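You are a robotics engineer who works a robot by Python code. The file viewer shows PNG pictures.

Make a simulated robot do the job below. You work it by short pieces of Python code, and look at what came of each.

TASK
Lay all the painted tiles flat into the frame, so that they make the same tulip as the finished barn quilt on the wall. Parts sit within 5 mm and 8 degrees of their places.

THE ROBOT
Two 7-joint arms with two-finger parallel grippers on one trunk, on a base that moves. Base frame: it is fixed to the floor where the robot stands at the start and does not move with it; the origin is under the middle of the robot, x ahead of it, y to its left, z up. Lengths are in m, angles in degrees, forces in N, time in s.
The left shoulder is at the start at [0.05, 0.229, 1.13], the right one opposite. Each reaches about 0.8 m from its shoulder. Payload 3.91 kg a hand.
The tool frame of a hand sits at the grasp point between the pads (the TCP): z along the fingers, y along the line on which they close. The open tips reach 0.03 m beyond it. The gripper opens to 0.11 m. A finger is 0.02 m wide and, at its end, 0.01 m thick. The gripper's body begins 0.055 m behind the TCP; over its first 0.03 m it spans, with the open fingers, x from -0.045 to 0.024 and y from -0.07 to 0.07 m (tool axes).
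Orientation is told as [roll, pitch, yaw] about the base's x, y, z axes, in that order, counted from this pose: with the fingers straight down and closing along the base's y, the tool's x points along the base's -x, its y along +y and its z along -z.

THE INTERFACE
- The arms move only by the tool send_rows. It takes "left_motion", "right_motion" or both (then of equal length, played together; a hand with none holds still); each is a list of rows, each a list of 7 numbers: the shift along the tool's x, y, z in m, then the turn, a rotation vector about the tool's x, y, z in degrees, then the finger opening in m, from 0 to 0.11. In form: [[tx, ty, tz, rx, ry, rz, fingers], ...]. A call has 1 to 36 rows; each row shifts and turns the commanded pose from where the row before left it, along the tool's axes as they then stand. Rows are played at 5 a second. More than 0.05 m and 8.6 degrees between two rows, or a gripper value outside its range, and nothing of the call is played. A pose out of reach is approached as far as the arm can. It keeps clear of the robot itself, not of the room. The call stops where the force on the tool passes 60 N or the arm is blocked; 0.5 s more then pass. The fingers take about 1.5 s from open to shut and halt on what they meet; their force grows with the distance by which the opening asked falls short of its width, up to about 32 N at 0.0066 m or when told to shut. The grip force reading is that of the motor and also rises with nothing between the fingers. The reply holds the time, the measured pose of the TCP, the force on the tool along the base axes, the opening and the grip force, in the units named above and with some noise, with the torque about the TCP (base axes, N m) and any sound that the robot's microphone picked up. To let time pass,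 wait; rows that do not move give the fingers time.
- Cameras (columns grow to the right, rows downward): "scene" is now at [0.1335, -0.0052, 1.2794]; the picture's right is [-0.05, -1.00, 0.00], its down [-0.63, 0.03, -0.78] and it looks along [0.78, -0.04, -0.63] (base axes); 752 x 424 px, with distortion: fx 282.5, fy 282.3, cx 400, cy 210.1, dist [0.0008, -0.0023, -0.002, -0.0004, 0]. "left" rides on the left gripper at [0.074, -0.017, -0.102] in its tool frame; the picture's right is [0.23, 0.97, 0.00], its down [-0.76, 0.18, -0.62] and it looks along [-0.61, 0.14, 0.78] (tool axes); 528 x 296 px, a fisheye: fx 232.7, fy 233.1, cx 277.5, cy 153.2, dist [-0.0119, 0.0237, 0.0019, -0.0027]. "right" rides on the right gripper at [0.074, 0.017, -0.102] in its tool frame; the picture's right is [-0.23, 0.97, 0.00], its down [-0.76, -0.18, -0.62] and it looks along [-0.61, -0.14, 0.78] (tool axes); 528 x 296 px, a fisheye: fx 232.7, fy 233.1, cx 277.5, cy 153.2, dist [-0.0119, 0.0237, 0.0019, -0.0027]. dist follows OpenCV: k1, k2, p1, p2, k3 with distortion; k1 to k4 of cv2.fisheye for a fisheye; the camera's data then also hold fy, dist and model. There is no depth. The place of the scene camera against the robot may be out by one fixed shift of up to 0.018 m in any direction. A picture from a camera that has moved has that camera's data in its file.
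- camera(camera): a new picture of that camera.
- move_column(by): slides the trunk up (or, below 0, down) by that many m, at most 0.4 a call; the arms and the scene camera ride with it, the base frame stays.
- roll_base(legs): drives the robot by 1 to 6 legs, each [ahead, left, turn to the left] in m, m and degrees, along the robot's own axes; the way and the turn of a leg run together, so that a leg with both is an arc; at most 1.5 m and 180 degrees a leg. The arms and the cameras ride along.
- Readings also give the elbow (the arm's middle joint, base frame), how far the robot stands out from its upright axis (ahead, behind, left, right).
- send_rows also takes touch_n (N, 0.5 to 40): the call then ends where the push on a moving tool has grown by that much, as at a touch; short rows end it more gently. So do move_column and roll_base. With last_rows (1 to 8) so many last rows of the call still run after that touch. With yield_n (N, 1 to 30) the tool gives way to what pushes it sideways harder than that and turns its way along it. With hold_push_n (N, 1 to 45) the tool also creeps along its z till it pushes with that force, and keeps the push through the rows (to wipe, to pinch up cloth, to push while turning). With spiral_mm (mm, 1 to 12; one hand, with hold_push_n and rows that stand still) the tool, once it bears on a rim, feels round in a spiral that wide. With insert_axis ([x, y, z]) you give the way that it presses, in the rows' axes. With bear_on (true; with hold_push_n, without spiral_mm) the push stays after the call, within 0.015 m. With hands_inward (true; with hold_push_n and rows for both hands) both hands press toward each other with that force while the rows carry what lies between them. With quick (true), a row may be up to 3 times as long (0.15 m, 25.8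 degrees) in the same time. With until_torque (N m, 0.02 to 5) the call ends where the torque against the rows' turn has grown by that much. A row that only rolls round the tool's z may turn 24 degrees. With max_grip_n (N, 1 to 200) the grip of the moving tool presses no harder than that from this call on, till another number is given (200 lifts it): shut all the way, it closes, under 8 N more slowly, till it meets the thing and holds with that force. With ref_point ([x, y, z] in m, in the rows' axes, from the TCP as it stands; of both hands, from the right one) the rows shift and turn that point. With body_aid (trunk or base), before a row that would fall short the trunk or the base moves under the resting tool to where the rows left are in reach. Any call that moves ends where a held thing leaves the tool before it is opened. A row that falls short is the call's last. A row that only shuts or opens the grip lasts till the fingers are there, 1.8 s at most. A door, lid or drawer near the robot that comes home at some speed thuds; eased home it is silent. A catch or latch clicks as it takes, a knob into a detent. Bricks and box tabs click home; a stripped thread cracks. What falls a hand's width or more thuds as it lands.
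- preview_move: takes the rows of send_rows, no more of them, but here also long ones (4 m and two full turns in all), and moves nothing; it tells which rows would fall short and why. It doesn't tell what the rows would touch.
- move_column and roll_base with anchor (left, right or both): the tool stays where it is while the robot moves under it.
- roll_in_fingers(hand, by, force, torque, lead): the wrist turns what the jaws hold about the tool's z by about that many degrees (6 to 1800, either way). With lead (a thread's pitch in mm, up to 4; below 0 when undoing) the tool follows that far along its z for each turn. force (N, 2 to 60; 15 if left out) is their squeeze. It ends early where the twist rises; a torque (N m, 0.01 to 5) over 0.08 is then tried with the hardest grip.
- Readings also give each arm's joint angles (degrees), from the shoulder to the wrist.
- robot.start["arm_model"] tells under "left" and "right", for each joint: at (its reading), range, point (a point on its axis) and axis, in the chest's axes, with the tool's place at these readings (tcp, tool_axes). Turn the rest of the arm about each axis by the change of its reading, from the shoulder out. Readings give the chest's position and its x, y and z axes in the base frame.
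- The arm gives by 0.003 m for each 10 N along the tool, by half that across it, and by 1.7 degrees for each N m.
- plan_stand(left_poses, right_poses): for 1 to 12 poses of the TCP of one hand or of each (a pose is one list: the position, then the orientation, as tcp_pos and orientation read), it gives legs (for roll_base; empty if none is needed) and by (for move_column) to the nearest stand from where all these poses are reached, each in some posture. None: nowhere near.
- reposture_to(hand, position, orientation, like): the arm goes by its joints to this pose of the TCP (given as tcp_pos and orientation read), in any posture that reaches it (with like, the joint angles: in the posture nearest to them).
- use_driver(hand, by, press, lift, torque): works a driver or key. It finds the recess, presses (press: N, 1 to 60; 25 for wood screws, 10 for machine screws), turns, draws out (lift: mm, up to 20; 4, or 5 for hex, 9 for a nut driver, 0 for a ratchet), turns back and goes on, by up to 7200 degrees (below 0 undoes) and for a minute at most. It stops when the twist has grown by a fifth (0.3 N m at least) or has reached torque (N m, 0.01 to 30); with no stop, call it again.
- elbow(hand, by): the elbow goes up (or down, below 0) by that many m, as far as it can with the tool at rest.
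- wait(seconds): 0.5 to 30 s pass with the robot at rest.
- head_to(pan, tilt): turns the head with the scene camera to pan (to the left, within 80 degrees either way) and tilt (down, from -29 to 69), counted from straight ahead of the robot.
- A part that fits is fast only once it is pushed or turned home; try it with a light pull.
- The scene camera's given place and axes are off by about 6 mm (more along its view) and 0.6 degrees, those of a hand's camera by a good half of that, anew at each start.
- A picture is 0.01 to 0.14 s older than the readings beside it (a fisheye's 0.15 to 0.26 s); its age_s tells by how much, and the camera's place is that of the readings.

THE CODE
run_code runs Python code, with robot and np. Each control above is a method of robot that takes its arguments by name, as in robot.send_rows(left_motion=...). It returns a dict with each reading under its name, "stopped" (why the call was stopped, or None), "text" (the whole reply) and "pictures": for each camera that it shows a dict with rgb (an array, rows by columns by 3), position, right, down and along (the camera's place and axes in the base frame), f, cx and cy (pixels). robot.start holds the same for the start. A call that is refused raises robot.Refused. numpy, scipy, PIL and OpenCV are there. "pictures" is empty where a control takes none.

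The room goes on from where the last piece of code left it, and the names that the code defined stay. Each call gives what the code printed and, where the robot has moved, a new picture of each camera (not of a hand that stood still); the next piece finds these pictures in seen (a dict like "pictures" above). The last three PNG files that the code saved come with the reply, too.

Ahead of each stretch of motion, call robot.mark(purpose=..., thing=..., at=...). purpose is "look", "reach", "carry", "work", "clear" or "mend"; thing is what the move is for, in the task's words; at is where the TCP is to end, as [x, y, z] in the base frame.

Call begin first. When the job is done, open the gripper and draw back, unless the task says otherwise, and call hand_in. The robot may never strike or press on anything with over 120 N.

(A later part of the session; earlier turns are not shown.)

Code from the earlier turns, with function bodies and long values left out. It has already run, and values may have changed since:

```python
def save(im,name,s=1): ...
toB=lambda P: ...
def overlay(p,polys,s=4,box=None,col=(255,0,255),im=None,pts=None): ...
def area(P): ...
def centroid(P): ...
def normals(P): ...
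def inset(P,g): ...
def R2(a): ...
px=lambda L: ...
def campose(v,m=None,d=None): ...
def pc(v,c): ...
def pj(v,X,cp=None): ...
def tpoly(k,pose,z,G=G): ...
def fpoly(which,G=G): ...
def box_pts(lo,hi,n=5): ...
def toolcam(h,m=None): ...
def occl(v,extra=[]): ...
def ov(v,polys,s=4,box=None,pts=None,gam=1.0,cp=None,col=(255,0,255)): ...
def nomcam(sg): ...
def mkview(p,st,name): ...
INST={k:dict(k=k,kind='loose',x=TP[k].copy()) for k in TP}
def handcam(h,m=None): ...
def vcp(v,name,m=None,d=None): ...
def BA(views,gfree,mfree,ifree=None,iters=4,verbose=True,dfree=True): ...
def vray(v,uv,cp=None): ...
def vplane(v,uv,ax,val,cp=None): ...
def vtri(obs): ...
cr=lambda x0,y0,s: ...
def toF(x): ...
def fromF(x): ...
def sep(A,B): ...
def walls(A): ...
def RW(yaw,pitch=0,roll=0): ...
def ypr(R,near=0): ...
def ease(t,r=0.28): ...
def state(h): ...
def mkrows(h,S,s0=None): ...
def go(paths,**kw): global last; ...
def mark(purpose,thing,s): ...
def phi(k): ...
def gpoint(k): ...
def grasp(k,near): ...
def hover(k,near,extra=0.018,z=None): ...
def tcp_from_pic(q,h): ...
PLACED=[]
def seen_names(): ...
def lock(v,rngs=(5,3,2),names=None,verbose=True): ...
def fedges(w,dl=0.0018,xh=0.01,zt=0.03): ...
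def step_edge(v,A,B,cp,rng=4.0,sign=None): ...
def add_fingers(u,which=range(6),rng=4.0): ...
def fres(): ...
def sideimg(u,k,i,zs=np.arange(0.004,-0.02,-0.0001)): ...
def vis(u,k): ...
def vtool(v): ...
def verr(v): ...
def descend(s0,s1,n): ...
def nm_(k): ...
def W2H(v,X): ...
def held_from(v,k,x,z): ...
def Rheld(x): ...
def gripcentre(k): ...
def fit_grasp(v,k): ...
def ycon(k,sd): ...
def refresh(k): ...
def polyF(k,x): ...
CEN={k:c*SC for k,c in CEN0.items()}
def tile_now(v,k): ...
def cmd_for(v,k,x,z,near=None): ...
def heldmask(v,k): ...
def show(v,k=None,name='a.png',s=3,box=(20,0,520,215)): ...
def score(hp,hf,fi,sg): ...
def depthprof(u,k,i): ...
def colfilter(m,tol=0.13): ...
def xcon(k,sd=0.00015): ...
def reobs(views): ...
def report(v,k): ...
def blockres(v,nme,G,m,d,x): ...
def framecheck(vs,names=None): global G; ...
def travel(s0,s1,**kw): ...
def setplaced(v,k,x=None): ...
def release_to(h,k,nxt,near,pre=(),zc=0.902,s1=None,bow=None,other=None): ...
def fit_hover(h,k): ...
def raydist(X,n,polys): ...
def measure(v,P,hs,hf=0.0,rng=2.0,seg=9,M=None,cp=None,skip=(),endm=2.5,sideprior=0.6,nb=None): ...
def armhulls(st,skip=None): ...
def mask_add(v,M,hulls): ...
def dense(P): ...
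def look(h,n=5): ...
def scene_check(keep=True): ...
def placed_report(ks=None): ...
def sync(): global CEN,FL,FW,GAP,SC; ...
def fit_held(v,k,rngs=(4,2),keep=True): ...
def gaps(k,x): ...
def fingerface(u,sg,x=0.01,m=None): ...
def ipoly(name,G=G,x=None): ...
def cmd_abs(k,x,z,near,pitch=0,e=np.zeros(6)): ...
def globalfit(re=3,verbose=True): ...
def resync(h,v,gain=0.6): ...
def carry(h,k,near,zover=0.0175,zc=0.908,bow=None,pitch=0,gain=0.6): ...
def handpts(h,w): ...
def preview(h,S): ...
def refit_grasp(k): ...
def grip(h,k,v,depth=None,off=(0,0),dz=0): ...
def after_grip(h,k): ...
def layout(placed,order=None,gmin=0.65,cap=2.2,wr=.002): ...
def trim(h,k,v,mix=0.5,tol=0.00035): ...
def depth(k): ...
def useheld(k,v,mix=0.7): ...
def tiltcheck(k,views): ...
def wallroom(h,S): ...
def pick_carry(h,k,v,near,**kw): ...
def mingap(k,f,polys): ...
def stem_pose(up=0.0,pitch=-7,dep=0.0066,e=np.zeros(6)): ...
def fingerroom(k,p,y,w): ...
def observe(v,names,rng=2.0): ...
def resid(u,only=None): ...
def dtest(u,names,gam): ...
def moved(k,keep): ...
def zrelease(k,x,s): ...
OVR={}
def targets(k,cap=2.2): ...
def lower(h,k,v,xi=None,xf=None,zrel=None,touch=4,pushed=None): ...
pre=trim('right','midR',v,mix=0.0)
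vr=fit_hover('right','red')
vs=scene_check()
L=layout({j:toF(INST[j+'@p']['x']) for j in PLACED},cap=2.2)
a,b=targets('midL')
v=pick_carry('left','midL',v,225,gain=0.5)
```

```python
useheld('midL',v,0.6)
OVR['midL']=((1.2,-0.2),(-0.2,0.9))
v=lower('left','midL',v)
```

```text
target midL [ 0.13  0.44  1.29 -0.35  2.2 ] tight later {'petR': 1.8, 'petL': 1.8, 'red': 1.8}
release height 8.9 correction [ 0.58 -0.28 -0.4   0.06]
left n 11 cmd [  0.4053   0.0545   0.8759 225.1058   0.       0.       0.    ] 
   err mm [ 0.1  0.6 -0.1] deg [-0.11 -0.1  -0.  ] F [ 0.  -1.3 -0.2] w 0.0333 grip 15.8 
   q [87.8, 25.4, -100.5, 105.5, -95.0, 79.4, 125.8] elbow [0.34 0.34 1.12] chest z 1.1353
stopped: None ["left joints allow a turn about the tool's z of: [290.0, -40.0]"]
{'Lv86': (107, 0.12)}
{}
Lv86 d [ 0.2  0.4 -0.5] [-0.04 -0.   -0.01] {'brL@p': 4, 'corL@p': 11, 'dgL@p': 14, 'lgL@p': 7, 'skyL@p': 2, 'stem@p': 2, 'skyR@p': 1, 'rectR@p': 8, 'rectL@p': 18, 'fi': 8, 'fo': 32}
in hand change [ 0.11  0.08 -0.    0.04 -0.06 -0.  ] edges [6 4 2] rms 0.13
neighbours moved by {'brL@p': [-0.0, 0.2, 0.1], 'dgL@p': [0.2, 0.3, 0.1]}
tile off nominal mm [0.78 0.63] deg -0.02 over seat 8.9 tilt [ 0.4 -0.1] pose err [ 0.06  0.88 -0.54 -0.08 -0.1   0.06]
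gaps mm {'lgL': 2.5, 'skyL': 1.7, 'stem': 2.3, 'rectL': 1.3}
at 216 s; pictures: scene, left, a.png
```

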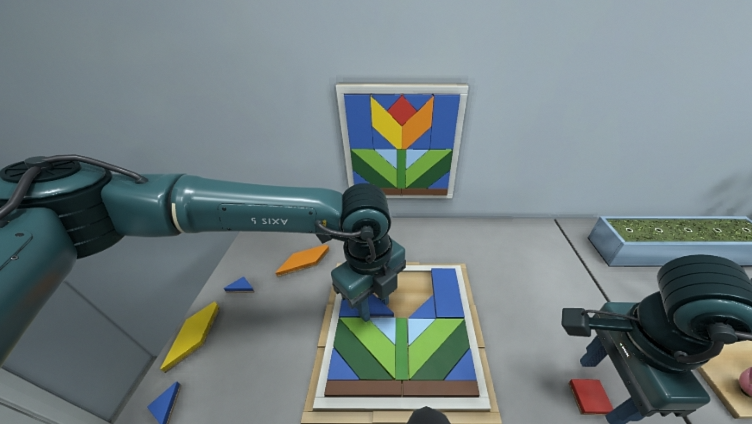

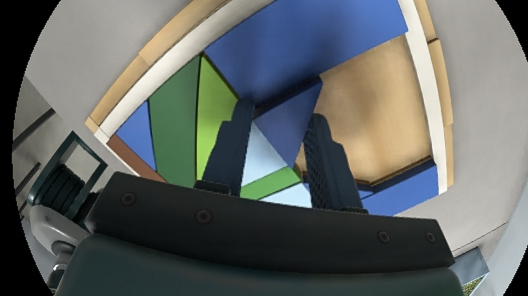

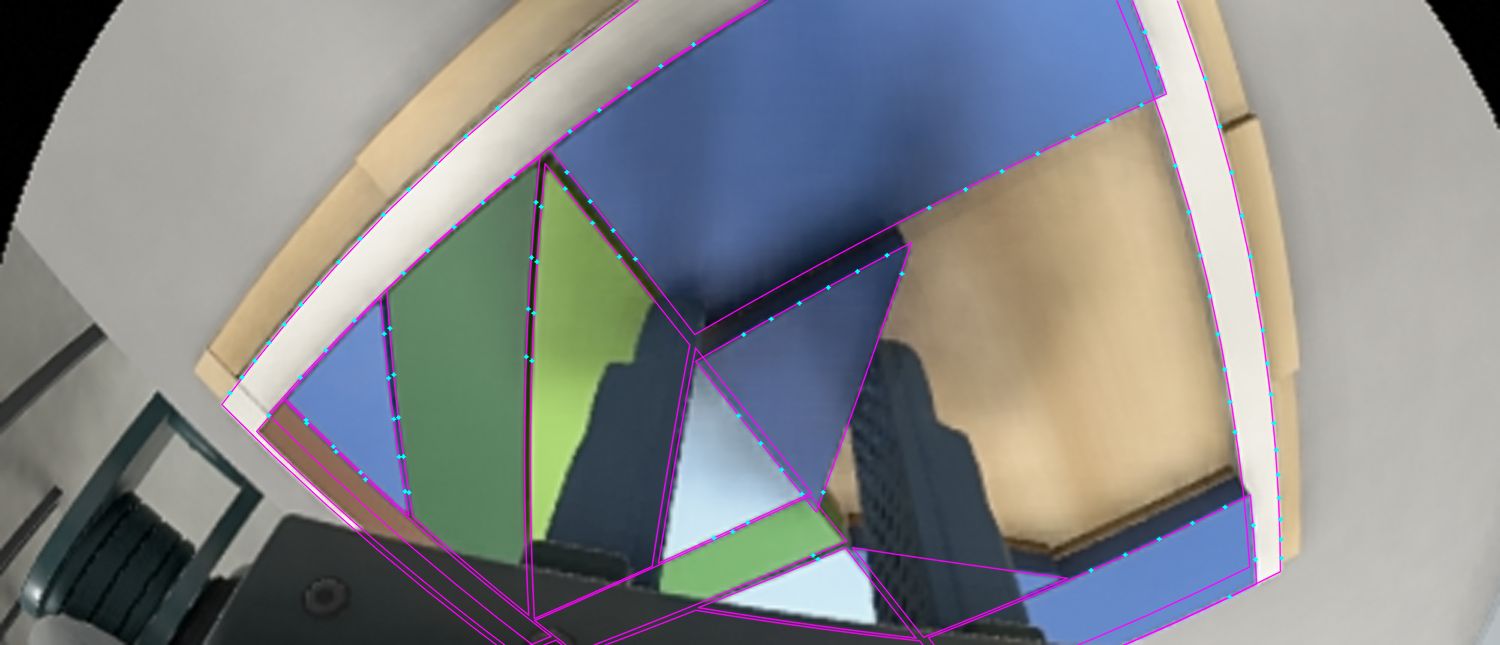

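```python
resync('left',v,0.6); pre=trim('left','midL',v,mix=0.5)
print(grasp('petR',293))
r=release_to('left','midL','petR',293,pre=pre)
v=fit_hover('left','petR'); show(v); vs=scene_check()
```

```text
target midL [ 0.12  0.47  1.29 -0.3   2.2 ] tight later {'petR': 1.7, 'petL': 1.7, 'red': 1.8}
trim [-0.98  0.33 -0.05  0.02]
(array([0.5365, 0.2181]), np.float64(293.40790690837184), np.float64(0.04129676712729537))
room to the wall mm 94.6
16 every row is in reach
left n 3 cmd [  0.4043   0.0554   0.8755 225.076   -0.0618   0.0341   0.0593] 
   err mm [ 2.3  1.2 -0.4] deg [-0.08 -0.04  0.07] F [0.1 0.2 0.1] w 0.0597 grip 0.1 
   q [87.8, 25.5, -100.5, 105.6, -95.0, 79.4, 125.7] elbow [0.34 0.34 1.12] chest z 1.1353
stopped: None ["left joints allow a turn about the tool's z of: [290.0, -40.0]"]
left n 16 cmd [  0.5365   0.2181   0.885  293.4079   0.       0.       0.0593] 
   err mm [-0.9  0.   1.1] deg [-0.21  0.4   0.  ] F [-0.6 -0.4 -0.5] w 0.0597 grip 0.1 
   q [88.4, 38.1, -98.5, 81.1, -90.0, 80.7, 156.2] elbow [0.31 0.4  1.13] chest z 1.1369
stopped: None ["left joints allow a turn about the tool's z of: [320.0, -10.0]"]
{'Lv87': (103, 0.23)}
{}
Lv87 d [ 0.3 -0.2 -0.2] [-0.07 -0.22 -0.04] {'petR': 29, 'red': 1, 'dgL@p': 6, 'lgL@p': 8, 'skyL@p': 6, 'stem@p': 8, 'corR@p': 3, 'dgR@p': 7, 'lgR@p': 8, 'skyR@p': 6, 'rectL@p': 9, 'midL@p': 3, 'fo': 9}
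tile update [0.01 0.03 0.03] pose err [-0.1  -0.46  0.86 -0.21  0.2   0.19]
scene residuals px {'brR@p': (18, 0.16), 'brL@p': (18, 0.18), 'corL@p': (10, 0.07), 'dgL@p': (17, 0.17), 'lgL@p': (17, 0.13), 'skyL@p': (8, 0.16), 'stem@p': (13, 0.19), 'corR@p': (10, 0.13), 'dgR@p': (17, 0.13), 'lgR@p': (17, 0.1), 'skyR@p': (8, 0.11), 'rectR@p': (5, 0.08), 'rectL@p': (8, 0.18), 'midR@p': (7, 0.14), 'midL@p': (7, 0.27)}
at 220 s; pictures: scene, left, a.png
```

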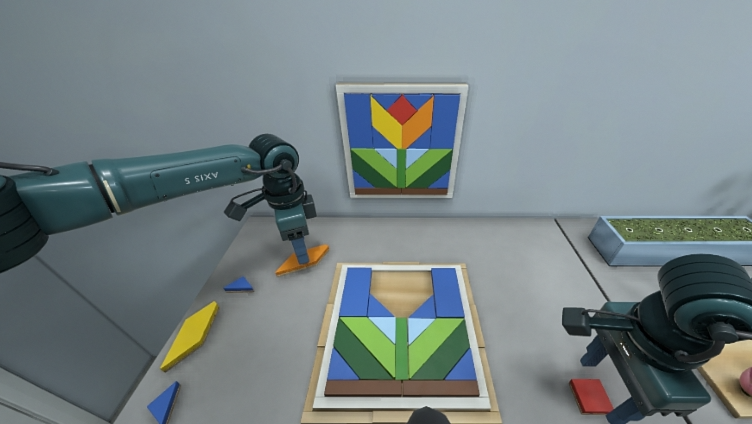

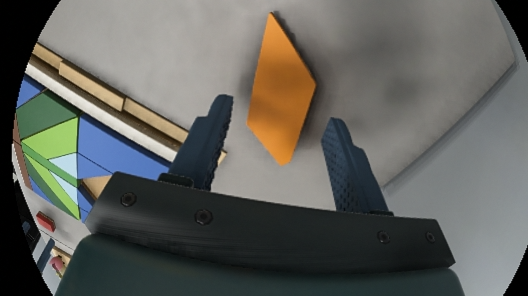

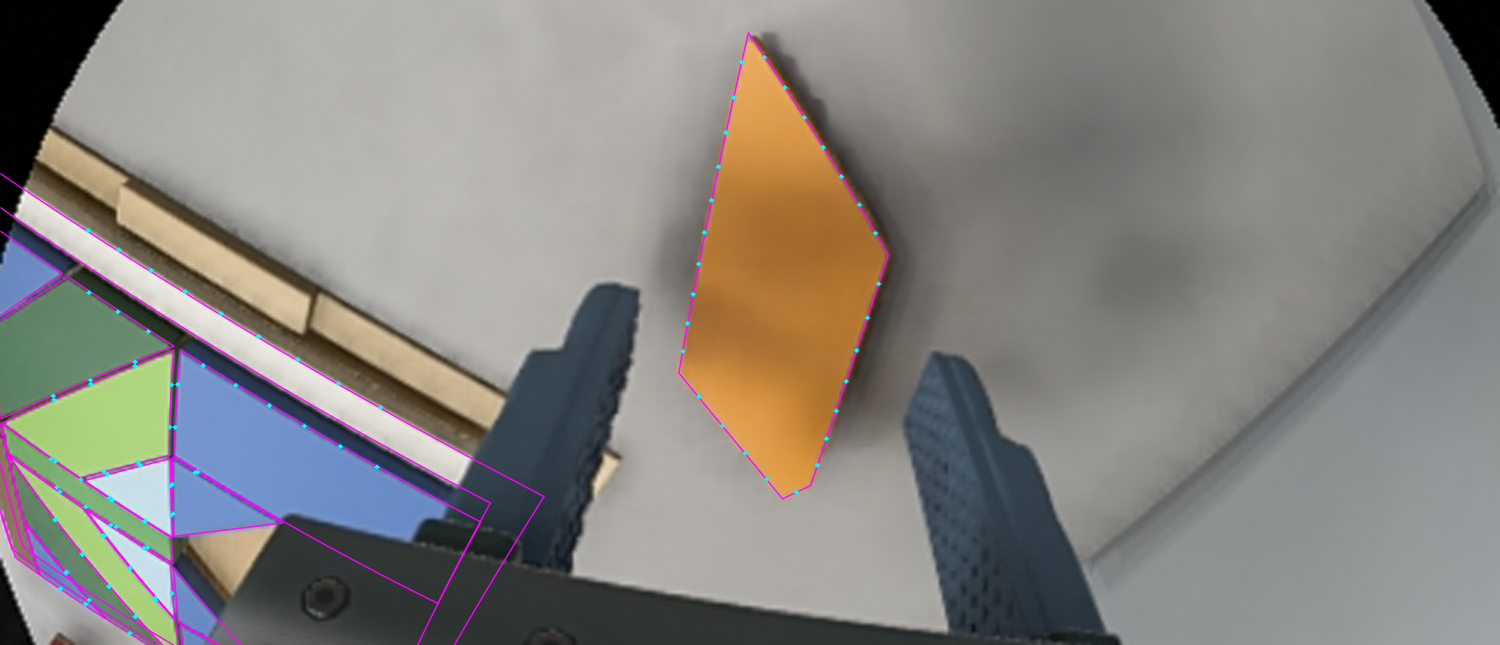

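```python
globalfit(verbose=False); placed_report(['rectL','rectR','skyR','skyL','lgL','lgR','stem','midR','midL'])
a,b=targets('petR'); gaps('petR',a); gaps('petR',b)
save(ov(vs,[ipoly(k+'@p') for k in PLACED],6,(310,250,500,420)),'s.png')
L=layout({j:toF(INST[j+'@p']['x']) for j in PLACED},cap=2.2); print({k:np.round(x,2) for k,x in L.items()})
print({k:np.round(polyF(k,np.r_[CEN[k],0])*1e3,1).tolist() for k in ['petR','petL','topL','topR','red','midR','midL','stem']})
```

```text
fit 19.9s
   rectL off mm [0.71 0.59] deg -0.28
   rectR off mm [-0.01 -0.54] deg -0.03
   skyR off mm [-1.9  -0.23] deg -0.47
   skyL off mm [0.17 0.09] deg 0.26
   lgL off mm [-0.56 -0.06] deg -0.11
   lgR off mm [-1.75 -0.53] deg -0.26
   stem off mm [-0.7   0.22] deg 0.48
   midR off mm [-1.24 -0.3 ] deg 0.17
   midL off mm [0.04 0.52] deg -0.03
target petR [-1.05 -1.01  0.1   0.18  1.84] tight later {'petL': 1.7, 'red': 1.8}
gaps mm {'far': 1.8, 'stem': 1.8, 'skyR': 3.1, 'rectR': 1.8, 'midR': 2.3}
gaps mm {'far': 3.0, 'stem': 0.7, 'skyR': 1.8, 'rectR': 0.7, 'midR': 0.7}
{'petR': array([-1.05, -1.01,  0.1 ,  0.18,  1.84]), 'petL': array([-0.51,  0.4 ,  0.21, -0.4 ,  1.73]), 'topL': array([ 0.18, -0.19, -1.05, -1.67,  2.2 ]), 'topR': array([ 0.25, -0.89, -1.05,  0.52,  2.2 ]), 'red': array([-0.28, -0.34, -0.46, -0.57,  1.84])}
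{'petR': [[54.9, -0.6], [5.6, -0.6], [5.6, -9.8], [55.3, -59.5], [113.9, -59.5]], 'petL': [[113.9, 59.5], [55.3, 59.5], [5.6, 9.8], [5.6, 0.6], [54.9, 0.6]], 'topL': [[114.6, 58.8], [85.9, 30.1], [114.6, 1.3]], 'topR': [[114.6, -1.3], [85.9, -30.1], [114.6, -58.8]], 'red': [[55.9, 0.0], [85.2, -29.3], [114.4, 0.0], [85.2, 29.3]], 'midR': [[5.6, -11.4], [5.6, -59.5], [53.8, -59.5]], 'midL': [[53.8, 59.5], [5.6, 59.5], [5.6, 11.4]], 'stem': [[-94.6, 9.5], [-94.6, -9.5], [4.5, -9.5], [4.5, 9.5]]}
at 220 s; pictures: s.png
```

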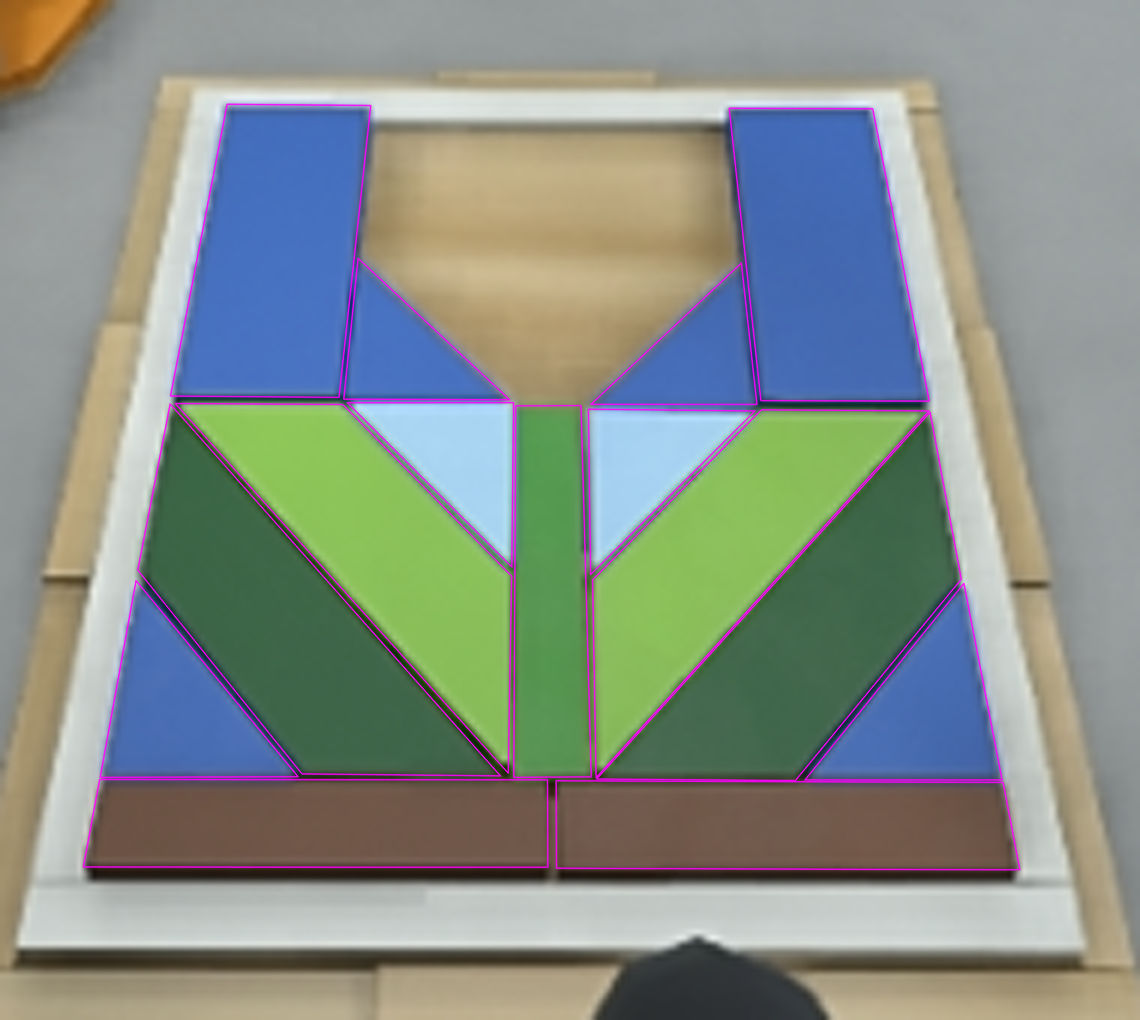

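```python
OVR['petR']=((0.5,0.6),(-1.1,-1.1))
a,b=targets('petR'); gaps('petR',a); gaps('petR',b)
resync('left',v,0.5); v=pick_carry('left','petR',v,135,gain=0.5)
```

```text
target petR [-1.05 -1.01  0.1   0.18  1.84] tight later {'petL': 1.7, 'red': 1.8}
gaps mm {'far': 1.4, 'stem': 2.2, 'skyR': 3.6, 'rectR': 2.3, 'midR': 2.9}
gaps mm {'far': 3.0, 'stem': 0.6, 'skyR': 1.8, 'rectR': 0.6, 'midR': 0.6}
step [  0.    0.5 -27.7] 0.22 width 0.0413 wall 94.6
left n 7 cmd [  0.5365   0.2183   0.8577 293.5239   0.1523   0.0493   0.    ] 
   err mm [ 0.1 -0.8  0.5] deg [0.08 0.05 0.05] F [ 0.   0.6 -0.2] w 0.0411 grip 15.2 
   q [85.6, 37.5, -99.2, 79.6, -91.5, 77.9, 156.2] elbow [0.31 0.4  1.11] chest z 1.1369
stopped: None ["left joints allow a turn about the tool's z of: [320.0, -10.0]"]
{'Lv89': (52, 0.21)}
{}
Lv89 d [-0.4 -0.9 -1.6] [-0.19 -0.06  0.06] {'dgL@p': 3, 'lgL@p': 5, 'skyL@p': 5, 'stem@p': 4, 'dgR@p': 4, 'lgR@p': 6, 'skyR@p': 6, 'rectL@p': 7, 'midR@p': 1, 'midL@p': 4, 'fo': 7}
shift by grip [-0.45 -1.06  0.27] edges [4 1 2 9 6] rms 0.29
grip centre mm [ -0.19  -0.02 -21.84] angle 0.04 tilt [-0.07  0.04] pose err [-0.4  -1.44 -0.94  0.14 -0.19  0.02]
grip centre [  0.02  -0.11 -23.23] depth 6.77 sd z 0.21 shift [0.23 0.01 0.15] pose err [ 0.27 -0.22  0.45  0.12  0.01  0.09]
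target petR [-1.05 -1.01  0.1   0.18  1.84] tight later {'petL': 1.7, 'red': 1.8}
room to the wall mm 93.3
30 every row is in reach
left n 30 cmd [  0.4431  -0.0229   0.8851 135.3281   0.       0.       0.    ] 
   err mm [0.6 1.2 0.4] deg [0.17 0.   0.  ] F [ 0.6 -0.1 -0.9] w 0.0411 grip 15.4 
   q [87.6, 10.1, -98.2, 87.1, -92.0, 81.3, 32.9] elbow [0.36 0.26 1.12] chest z 1.1363
stopped: None ["left joints allow a turn about the tool's z of: [200.0, -140.0]"]
{'Lv90': (92, 0.12)}
{}
Lv90 d [0.1 0.7 0.2] [-0.    0.02  0.06] {'red': 3, 'brR@p': 1, 'corR@p': 6, 'dgR@p': 9, 'lgR@p': 6, 'rectR@p': 18, 'rectL@p': 7, 'midL@p': 2, 'fi': 10, 'fo': 30}
in hand change [-0.64  0.13 -0.21  0.27  0.02 -0.28] edges [4 1 3 9 6] rms 0.14
neighbours moved by {'midL@p': [-0.1, -0.2, 0.0]}
tile off nominal mm [0.36 2.41] deg 0.26 over seat 18.0 tilt [ 0.01 -0.19] pose err [-0.15  1.82 -0.    0.26  0.02  0.  ]
gaps mm {'far': 1.5, 'stem': 2.0, 'skyR': 4.6, 'rectR': 4.0, 'midR': 4.1}
at 229 s; pictures: scene, left, g.png, a.png
```

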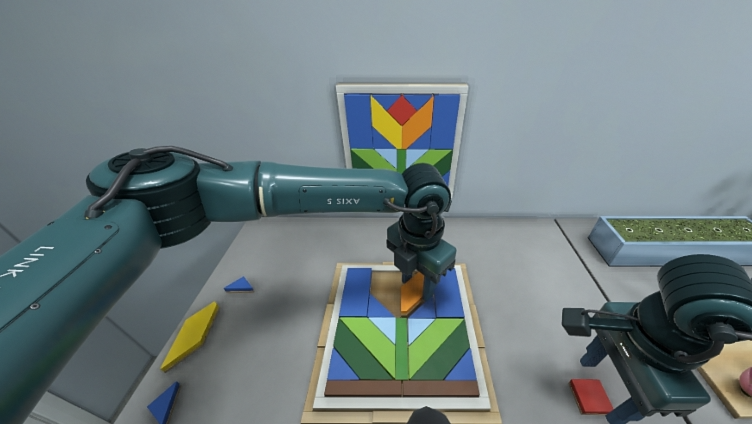

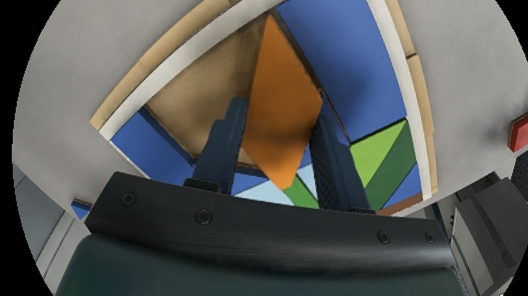

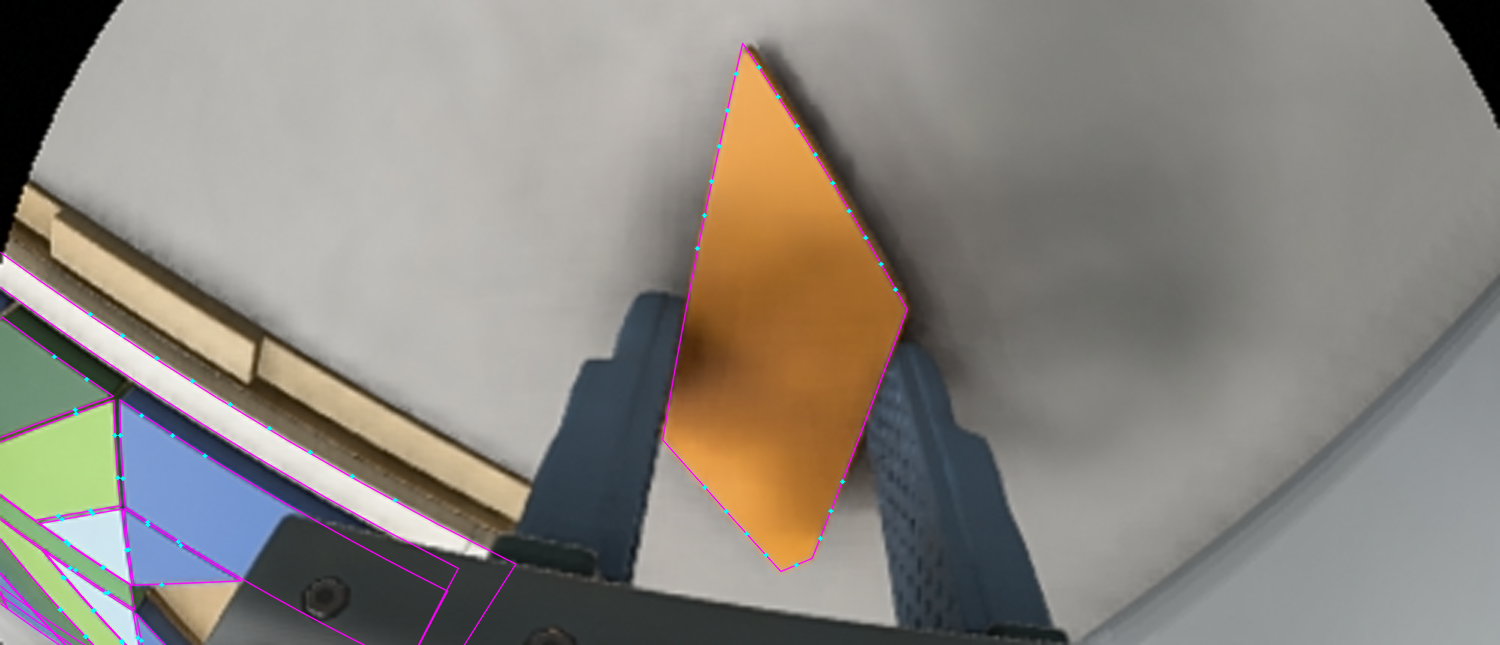

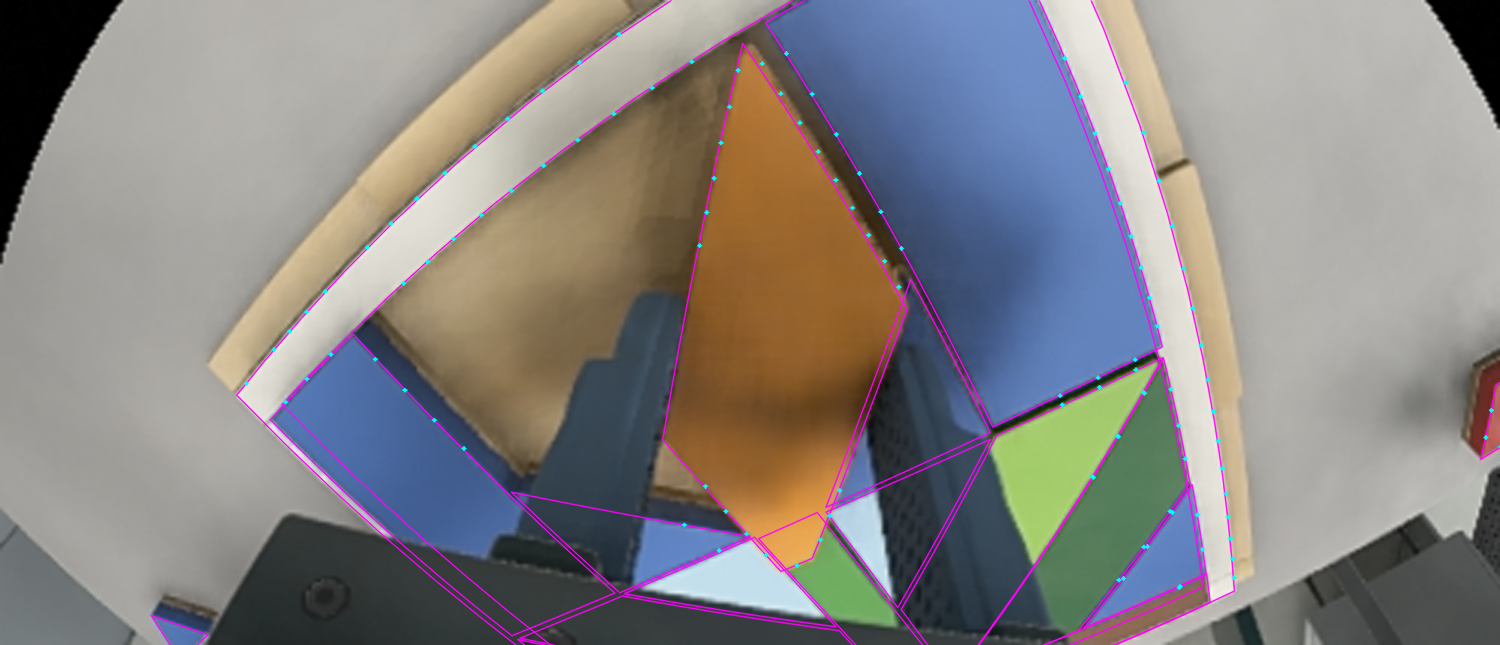

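```python
useheld('petR',v,0.6)
v=lower('left','petR',v)
```

```text
target petR [-1.08 -0.98  0.1   0.2   1.84] tight later {'petL': 1.7, 'red': 1.8}
release height 8.4 correction [-0.07 -1.48 -0.4  -0.13]
left n 12 cmd [  0.4414  -0.0261   0.8754 135.2001   0.       0.       0.    ] 
   err mm [0.9 0.2 1.6] deg [0.3 0.  0. ] F [-1.   0.5 -0.3] w 0.0411 grip 15.4 
   q [86.7, 9.3, -98.7, 86.5, -92.7, 80.6, 33.2] elbow [0.36 0.26 1.12] chest z 1.1363
stopped: None ["left joints allow a turn about the tool's z of: [200.0, -140.0]"]
{'Lv91': (85, 0.1)}
{}
Lv91 d [ 0.6  0.7 -1.2] [0.09 0.11 0.04] {'red': 2, 'corR@p': 4, 'dgR@p': 8, 'lgR@p': 6, 'rectR@p': 13, 'rectL@p': 6, 'midL@p': 2, 'fi': 11, 'fo': 33}
in hand change [-0.08 -0.02 -0.03  0.14 -0.03 -0.13] edges [4 1 3 9 6] rms 0.13
neighbours moved by {}
tile off nominal mm [-0.52 -1.36] deg 0.13 over seat 8.3 tilt [ 0.14 -0.34] pose err [ 0.42  1.54 -0.16  0.38 -0.01 -0.02]
gaps mm {'far': 2.4, 'stem': 1.2, 'skyR': 2.3, 'rectR': 0.3, 'midR': 0.8}
at 232 s; pictures: scene, left, a.png
```

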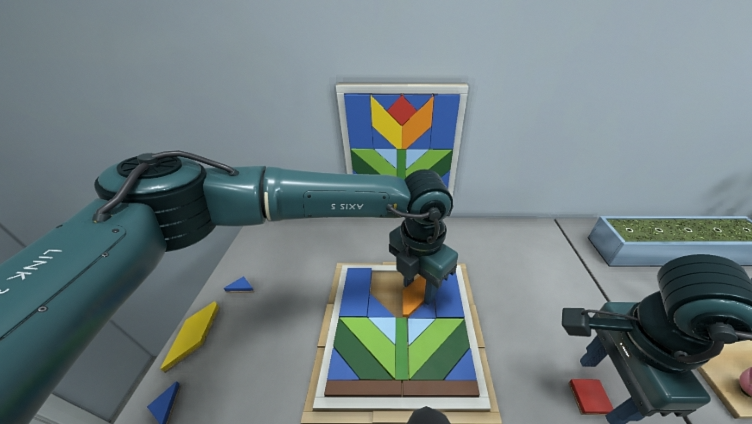

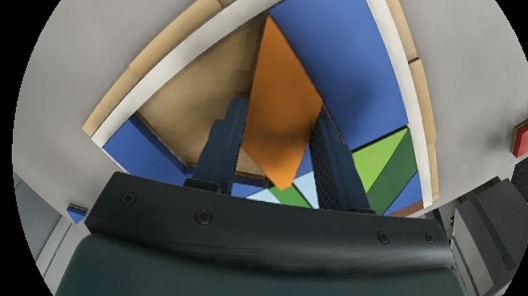

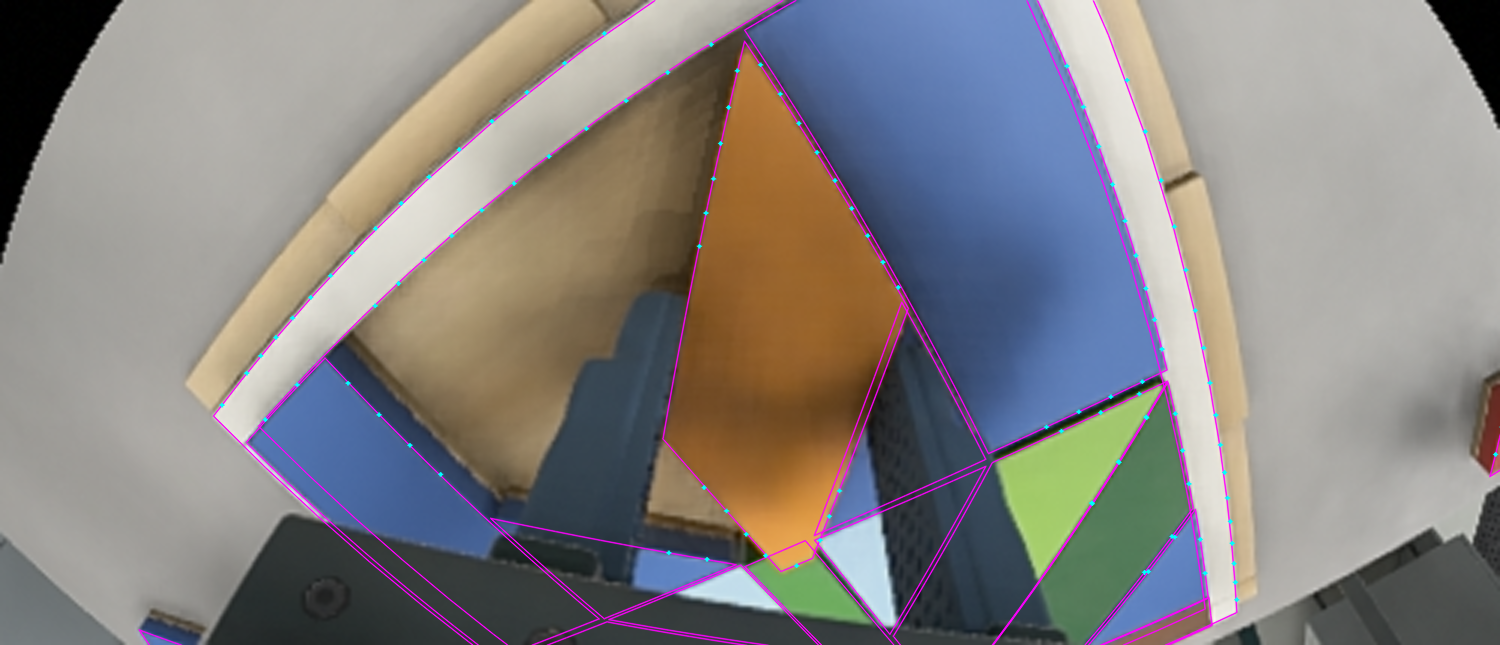

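```python
resync('left',v,0.6); useheld('petR',v,0.5); setplaced(v,'petR')
print(grasp('petL',186))
r=release_to('left','petR','petL',186)
v=fit_hover('left','petL'); show(v); vs=scene_check()
```

```text
(array([0.3685, 0.3623]), np.float64(186.25435889649304), np.float64(0.041309357351738935))
room to the wall mm 128.9
20 every row is in reach
left n 1 cmd [  0.4417  -0.0252   0.8753 135.4297  -0.0051  -0.015    0.0593] 
   err mm [ 0.6 -0.7  1.7] deg [0.07 0.01 0.01] F [ 0.5  0.6 -0.5] w 0.0589 grip 0.1 
   q [86.7, 9.3, -98.7, 86.5, -92.7, 80.6, 33.2] elbow [0.36 0.26 1.12] chest z 1.1363
stopped: None ["left joints allow a turn about the tool's z of: [200.0, -140.0]"]
left n 20 cmd [  0.3685   0.3623   0.885  186.2544   0.       0.       0.0593] 
   err mm [ 0.7 -0.9 -0.9] deg [-0.05  0.    0.3 ] F [ 0.2 -0.8  0.6] w 0.0589 grip 0.0 
   q [87.3, 79.7, -99.1, 117.5, -95.7, 79.5, 44.5] elbow [0.12 0.53 1.13] chest z 1.1363
stopped: None ["left joints allow a turn about the tool's z of: [210.0, -120.0]"]
{'Lv92': (102, 0.18)}
{}
Lv92 d [ 0.7 -0.7 -0.5] [ 0.07  0.15 -0.04] {'topL': 6, 'petL': 29, 'brR@p': 3, 'brL@p': 1, 'corL@p': 1, 'dgL@p': 8, 'lgL@p': 9, 'skyL@p': 5, 'stem@p': 8, 'corR@p': 3, 'dgR@p': 7, 'lgR@p': 7, 'skyR@p': 4, 'rectL@p': 7, 'midL@p': 3, 'red': 1}
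tile update [-0.1   0.   -0.11] pose err [ 0.51 -1.41 -0.93 -0.08 -0.18  0.22]
scene residuals px {'brR@p': (18, 0.12), 'brL@p': (18, 0.18), 'corL@p': (10, 0.1), 'dgL@p': (17, 0.16), 'lgL@p': (17, 0.13), 'skyL@p': (8, 0.08), 'stem@p': (12, 0.21), 'corR@p': (10, 0.09), 'dgR@p': (17, 0.14), 'lgR@p': (17, 0.1), 'skyR@p': (8, 0.13), 'rectR@p': (5, 0.08), 'rectL@p': (6, 0.17), 'midR@p': (7, 0.15), 'midL@p': (7, 0.06), 'petR@p': (5, 0.2)}
at 237 s; pictures: scene, left, a.png
```

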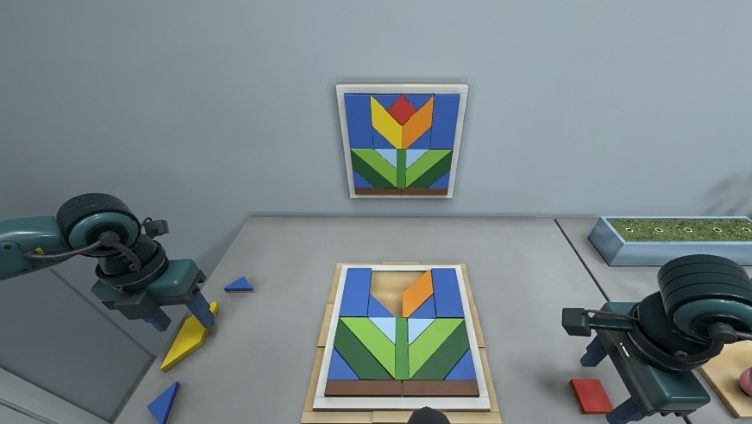

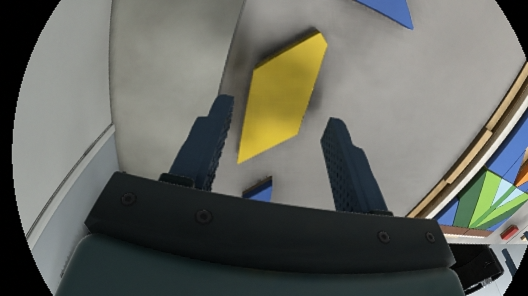

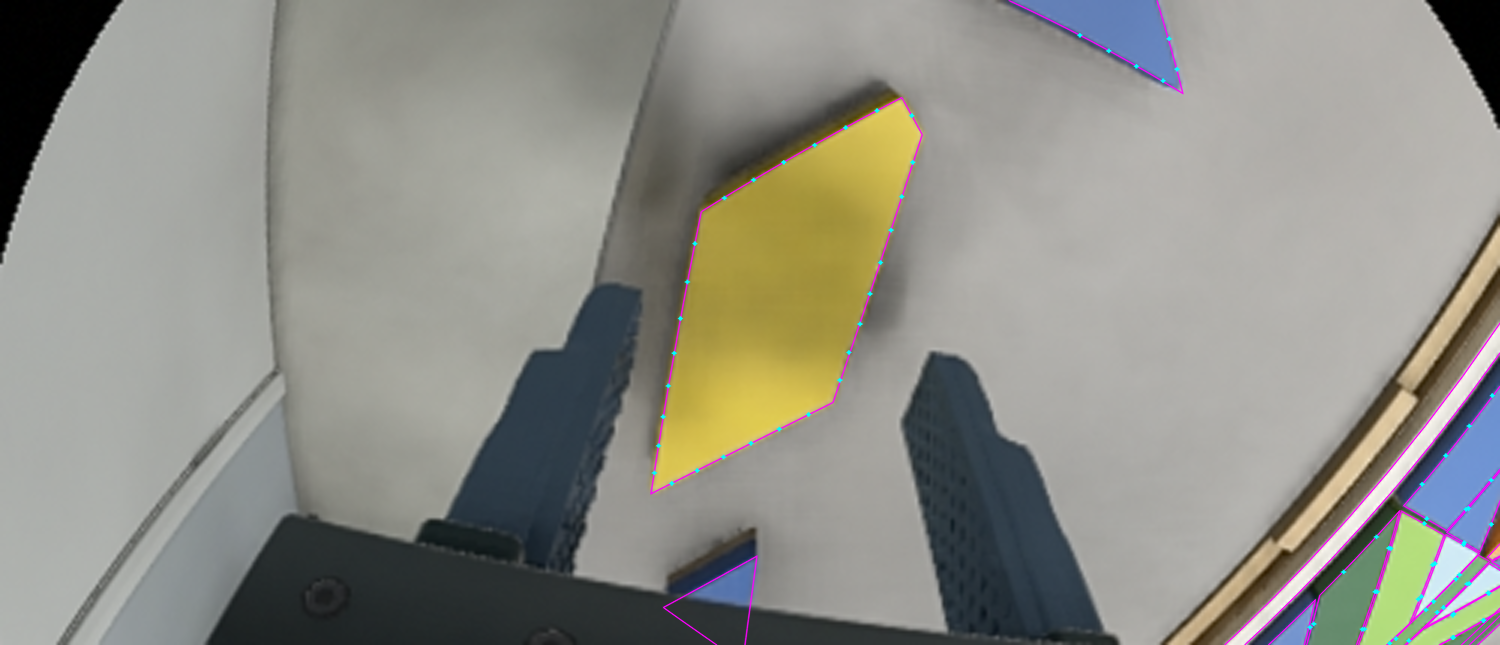

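```python
globalfit(verbose=False); placed_report(['rectL','rectR','skyR','skyL','stem','midR','midL','petR'])
a,b=targets('petL'); gaps('petL',a); gaps('petL',b)
save(ov(vs,[ipoly(k+'@p') for k in PLACED],8,(330,255,480,340)),'s.png')
save(ov(vs,[],8,(330,255,480,340)),'s0.png')
L=layout({j:toF(INST[j+'@p']['x']) for j in PLACED},cap=2.2); print({k:np.round(x,2) for k,x in L.items()})
```

```text
fit 19.2s
   rectL off mm [0.77 0.62] deg -0.2
   rectR off mm [ 0.07 -0.59] deg -0.07
   skyR off mm [-1.89 -0.22] deg -0.48
   skyL off mm [0.17 0.11] deg 0.27
   stem off mm [-0.78  0.22] deg 0.49
   midR off mm [-1.26 -0.24] deg 0.22
   midL off mm [0.04 0.4 ] deg -0.03
   petR off mm [-0.29 -1.21] deg 0.2
target petL [-0.56  0.36  0.19 -0.52  1.8 ] tight later {'red': 1.7}
gaps mm {'far': 1.8, 'skyL': 1.8, 'stem': 2.1, 'rectL': 2.1, 'midL': 1.8, 'petR': 1.8}
gaps mm {'far': 2.5, 'skyL': 0.7, 'stem': 1.3, 'rectL': 1.2, 'midL': 0.7, 'petR': 2.7}
{'petL': array([-0.56,  0.36,  0.19, -0.52,  1.8 ]), 'topL': array([ 0.3 ,  0.48, -1.  , -1.63,  2.2 ]), 'topR': array([ 0.3 , -0.52, -1.  ,  1.35,  2.2 ]), 'red': array([-0.17, -0.15, -0.29, -0.24,  1.72])}
at 237 s; pictures: s.png, s0.png
```

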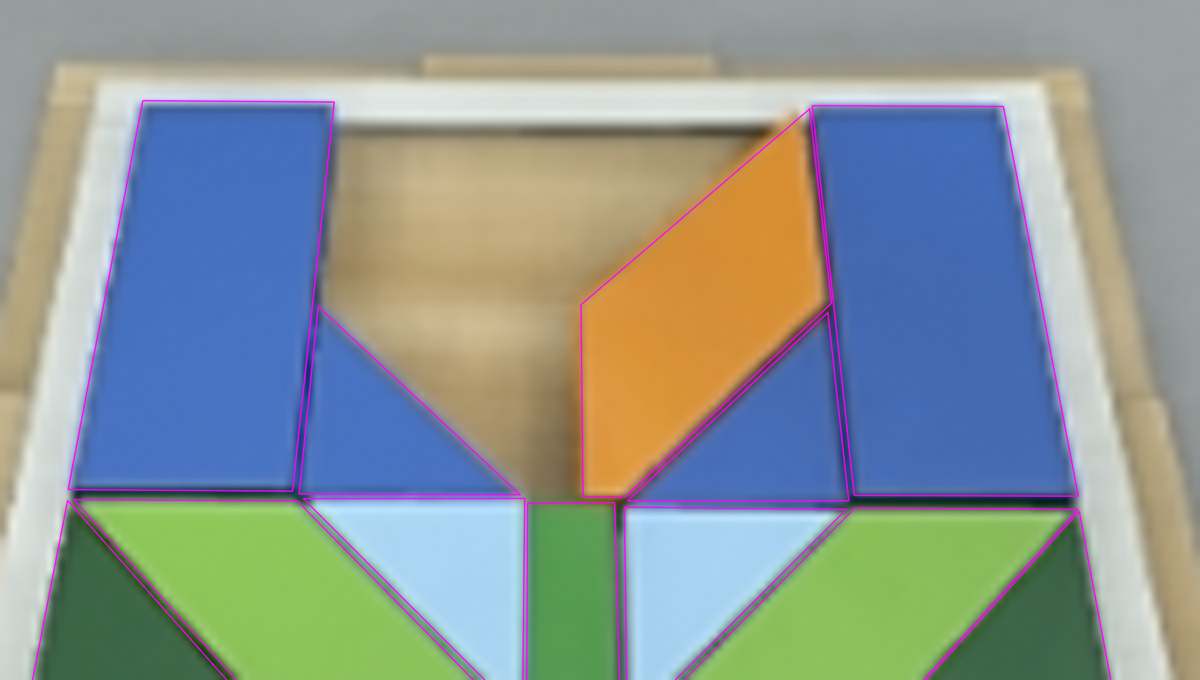

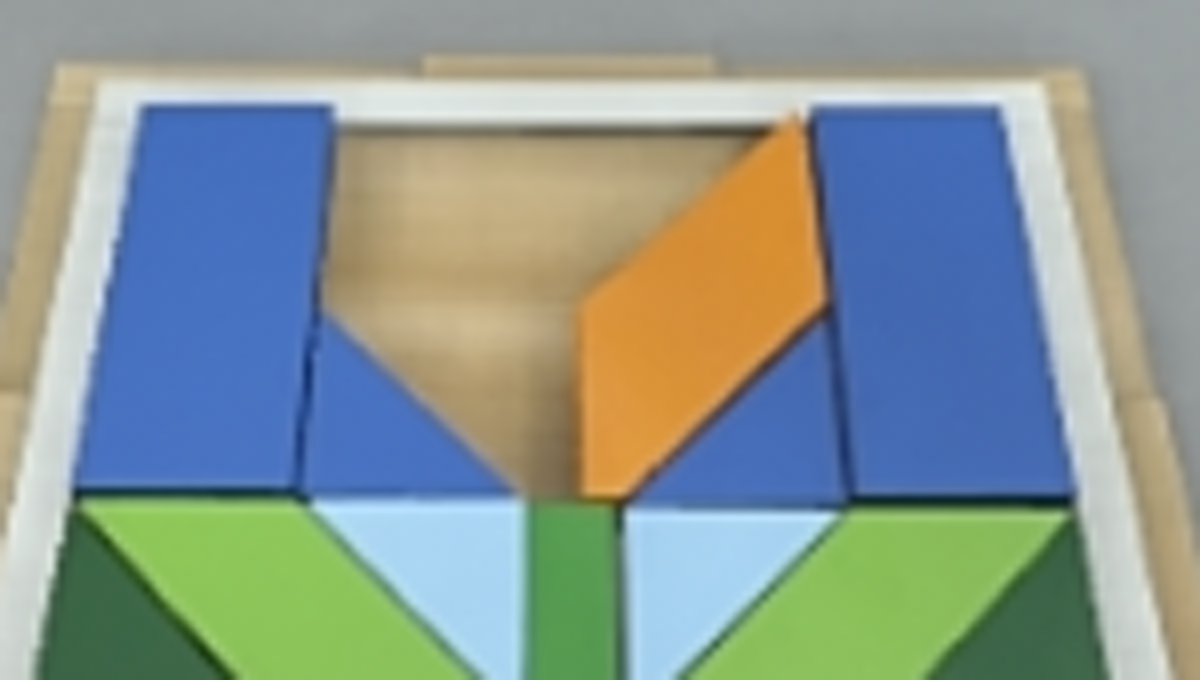

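```python
from scipy.ndimage import map_coordinates
def edge_off(v,P,i,us,lo=-3.5,hi=3.5,chan=None):
    a,b=P[i],P[(i+1)%len(P)]; out=[]
    c=P.mean(0); t=(b-a)/np.linalg.norm(b-a); n=np.r_[t[1],-t[0],0]; n*=np.sign(n@(a-c))
    for u in us:
        p=a+(b-a)*u; uv=pj(v,np.array([p,p+n*.001,p+t*.001])); dt=uv[2]-uv[0]; dt/=np.linalg.norm(dt); dn=np.array([dt[1],-dt[0]]); sc=(uv[1]-uv[0])@dn; dn*=np.sign(sc); sc=abs(sc)
        s=np.linspace(lo,hi,57); Q=uv[0]+s[:,None,None]*dn+np.linspace(-1.5,1.5,7)[None,:,None]*dt
        pr=np.stack([map_coordinates(v['rgb'][...,c_],[Q[...,1],Q[...,0]],order=1).mean(1) for c_ in range(3)],1)
        f=pr@np.array(chan,float); fi=f[:6].mean(); fo=f[-6:].mean(); g=(f-fo)/(fi-fo); j=np.argmax(g<.5)
        s0=s[j-1]+(s[j]-s[j-1])*(g[j-1]-.5)/(g[j-1]-g[j]); out.append(round(s0/sc,2))
    return out
vs2=look('scene'); lock(vs2,(3,2),verbose=False)
P=ipoly('petR@p')
for u_ in (vs,vs2):
  for i,ch in [(0,(1,0,-1)),(2,(1,0,-.3)),(3,(1,0,-.3)),(4,(1,-.6,-.5))]:
    print(i,edge_off(u_,P,i,[.15,.3,.45,.6,.75,.85],chan=ch))
print(vs2['obs'].get('petR@p',np.zeros((0,2)))[:,:2])
```

```text
0 [np.float64(0.96), np.float64(0.88), np.float64(0.77), np.float64(0.49), np.float64(0.4), np.float64(0.34)]
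2 [np.float64(-0.04), np.float64(-0.2), np.float64(-0.41), np.float64(-0.66), np.float64(-0.67), np.float64(-0.84)]
3 [np.float64(-0.95), np.float64(-1.19), np.float64(-1.18), np.float64(-1.24), np.float64(-1.49), np.float64(-1.38)]
4 [np.float64(2.53), np.float64(1.57), np.float64(1.06), np.float64(1.01), np.float64(0.76), np.float64(0.8)]
0 [np.float64(0.98), np.float64(0.9), np.float64(0.8), np.float64(0.5), np.float64(0.43), np.float64(0.37)]
2 [np.float64(-0.05), np.float64(-0.23), np.float64(-0.41), np.float64(-0.66), np.float64(-0.67), np.float64(-0.84)]
3 [np.float64(-0.95), np.float64(-1.18), np.float64(-1.15), np.float64(-1.22), np.float64(-1.46), np.float64(-1.35)]
4 [np.float64(2.54), np.float64(1.51), np.float64(1.04), np.float64(0.97), np.float64(0.72), np.float64(0.75)]
[[0.     0.3193]
 [0.     0.6807]
 [2.     0.2294]
 [2.     0.5   ]
 [2.     0.7706]]
at 237 s; pictures: none, as the robot has not moved
```

```python
def colfit(v,n,chans,us=(.2,.35,.5,.65,.8),apply=False):
    P=ipoly(n); c=INST[n]['x'][:2]; A=[];b=[]
    for i,ch in chans:
        a_,b_=P[i,:2],P[(i+1)%len(P),:2]; t=(b_-a_)/np.linalg.norm(b_-a_); nn=np.r_[t[1],-t[0]]; nn*=np.sign(nn@(a_-P[:,:2].mean(0)))
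        for u,o in zip(us,edge_off(v,P,i,us,chan=ch)):
            r=(a_+(b_-a_)*u-c)*1e3; A.append([nn[0],nn[1],np.radians(nn@[-r[1],r[0]]),1.]); b.append(o)
    A=np.array(A); b=np.array(b); A2=np.r_[A,[[0,0,0,1.5]]]; x=np.linalg.lstsq(A2,np.r_[b,0],rcond=None)[0]
    print(n,'dx,dy,dth,grow',np.round(x,2),'rms',np.round((A@x-b).std(),2))
    if apply: INST[n]['x']=INST[n]['x']+np.r_[x[:2]/1e3,x[2]]
    return x
colfit(vs,'petR@p',[(0,(1,0,-1)),(2,(1,0,-.3)),(3,(1,0,-.3)),(4,(1,-.6,-.5))],apply=True)
INST['petR@p']['prior']=(INST['petR@p']['x'].copy(),np.array([.0003,.0003,.3]))
placed_report(['petR'])
a,b=targets('petL'); gaps('petL',a); gaps('petL',b); gaps('petR',INST['petR@p']['x'])
L=layout({j:toF(INST[j+'@p']['x']) for j in PLACED},cap=2.2); print({k:np.round(x,2) for k,x in L.items()})
save(ov(vs,[ipoly(k+'@p') for k in PLACED],8,(330,255,480,340)),'s.png')
```

```text
petR@p dx,dy,dth,grow [0.22 0.93 0.97 0.12] rms 0.15
   petR off mm [-0.06 -0.28] deg 1.17
target petL [-0.35  0.57  0.31  0.06  1.47] tight later {'topR': 1.7, 'red': 1.4}
gaps mm {'far': 1.7, 'skyL': 1.5, 'stem': 2.2, 'rectL': 1.5, 'midL': 1.5, 'petR': 1.5}
gaps mm {'far': 2.3, 'skyL': 0.7, 'stem': 1.5, 'rectL': 1.0, 'midL': 0.7, 'petR': 2.0}
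gaps mm {'far': 1.5, 'stem': 1.2, 'skyR': 2.4, 'rectR': 1.4, 'midR': 1.0}
{'petL': array([-0.35,  0.57,  0.31,  0.06,  1.47]), 'topL': array([ 0.3 ,  1.66, -1.  , -1.63,  2.2 ]), 'topR': array([ 0.3 ,  0.48, -0.49,  2.74,  1.69]), 'red': array([0.02, 0.34, 0.02, 0.57, 1.37])}
at 237 s; pictures: s.png
```

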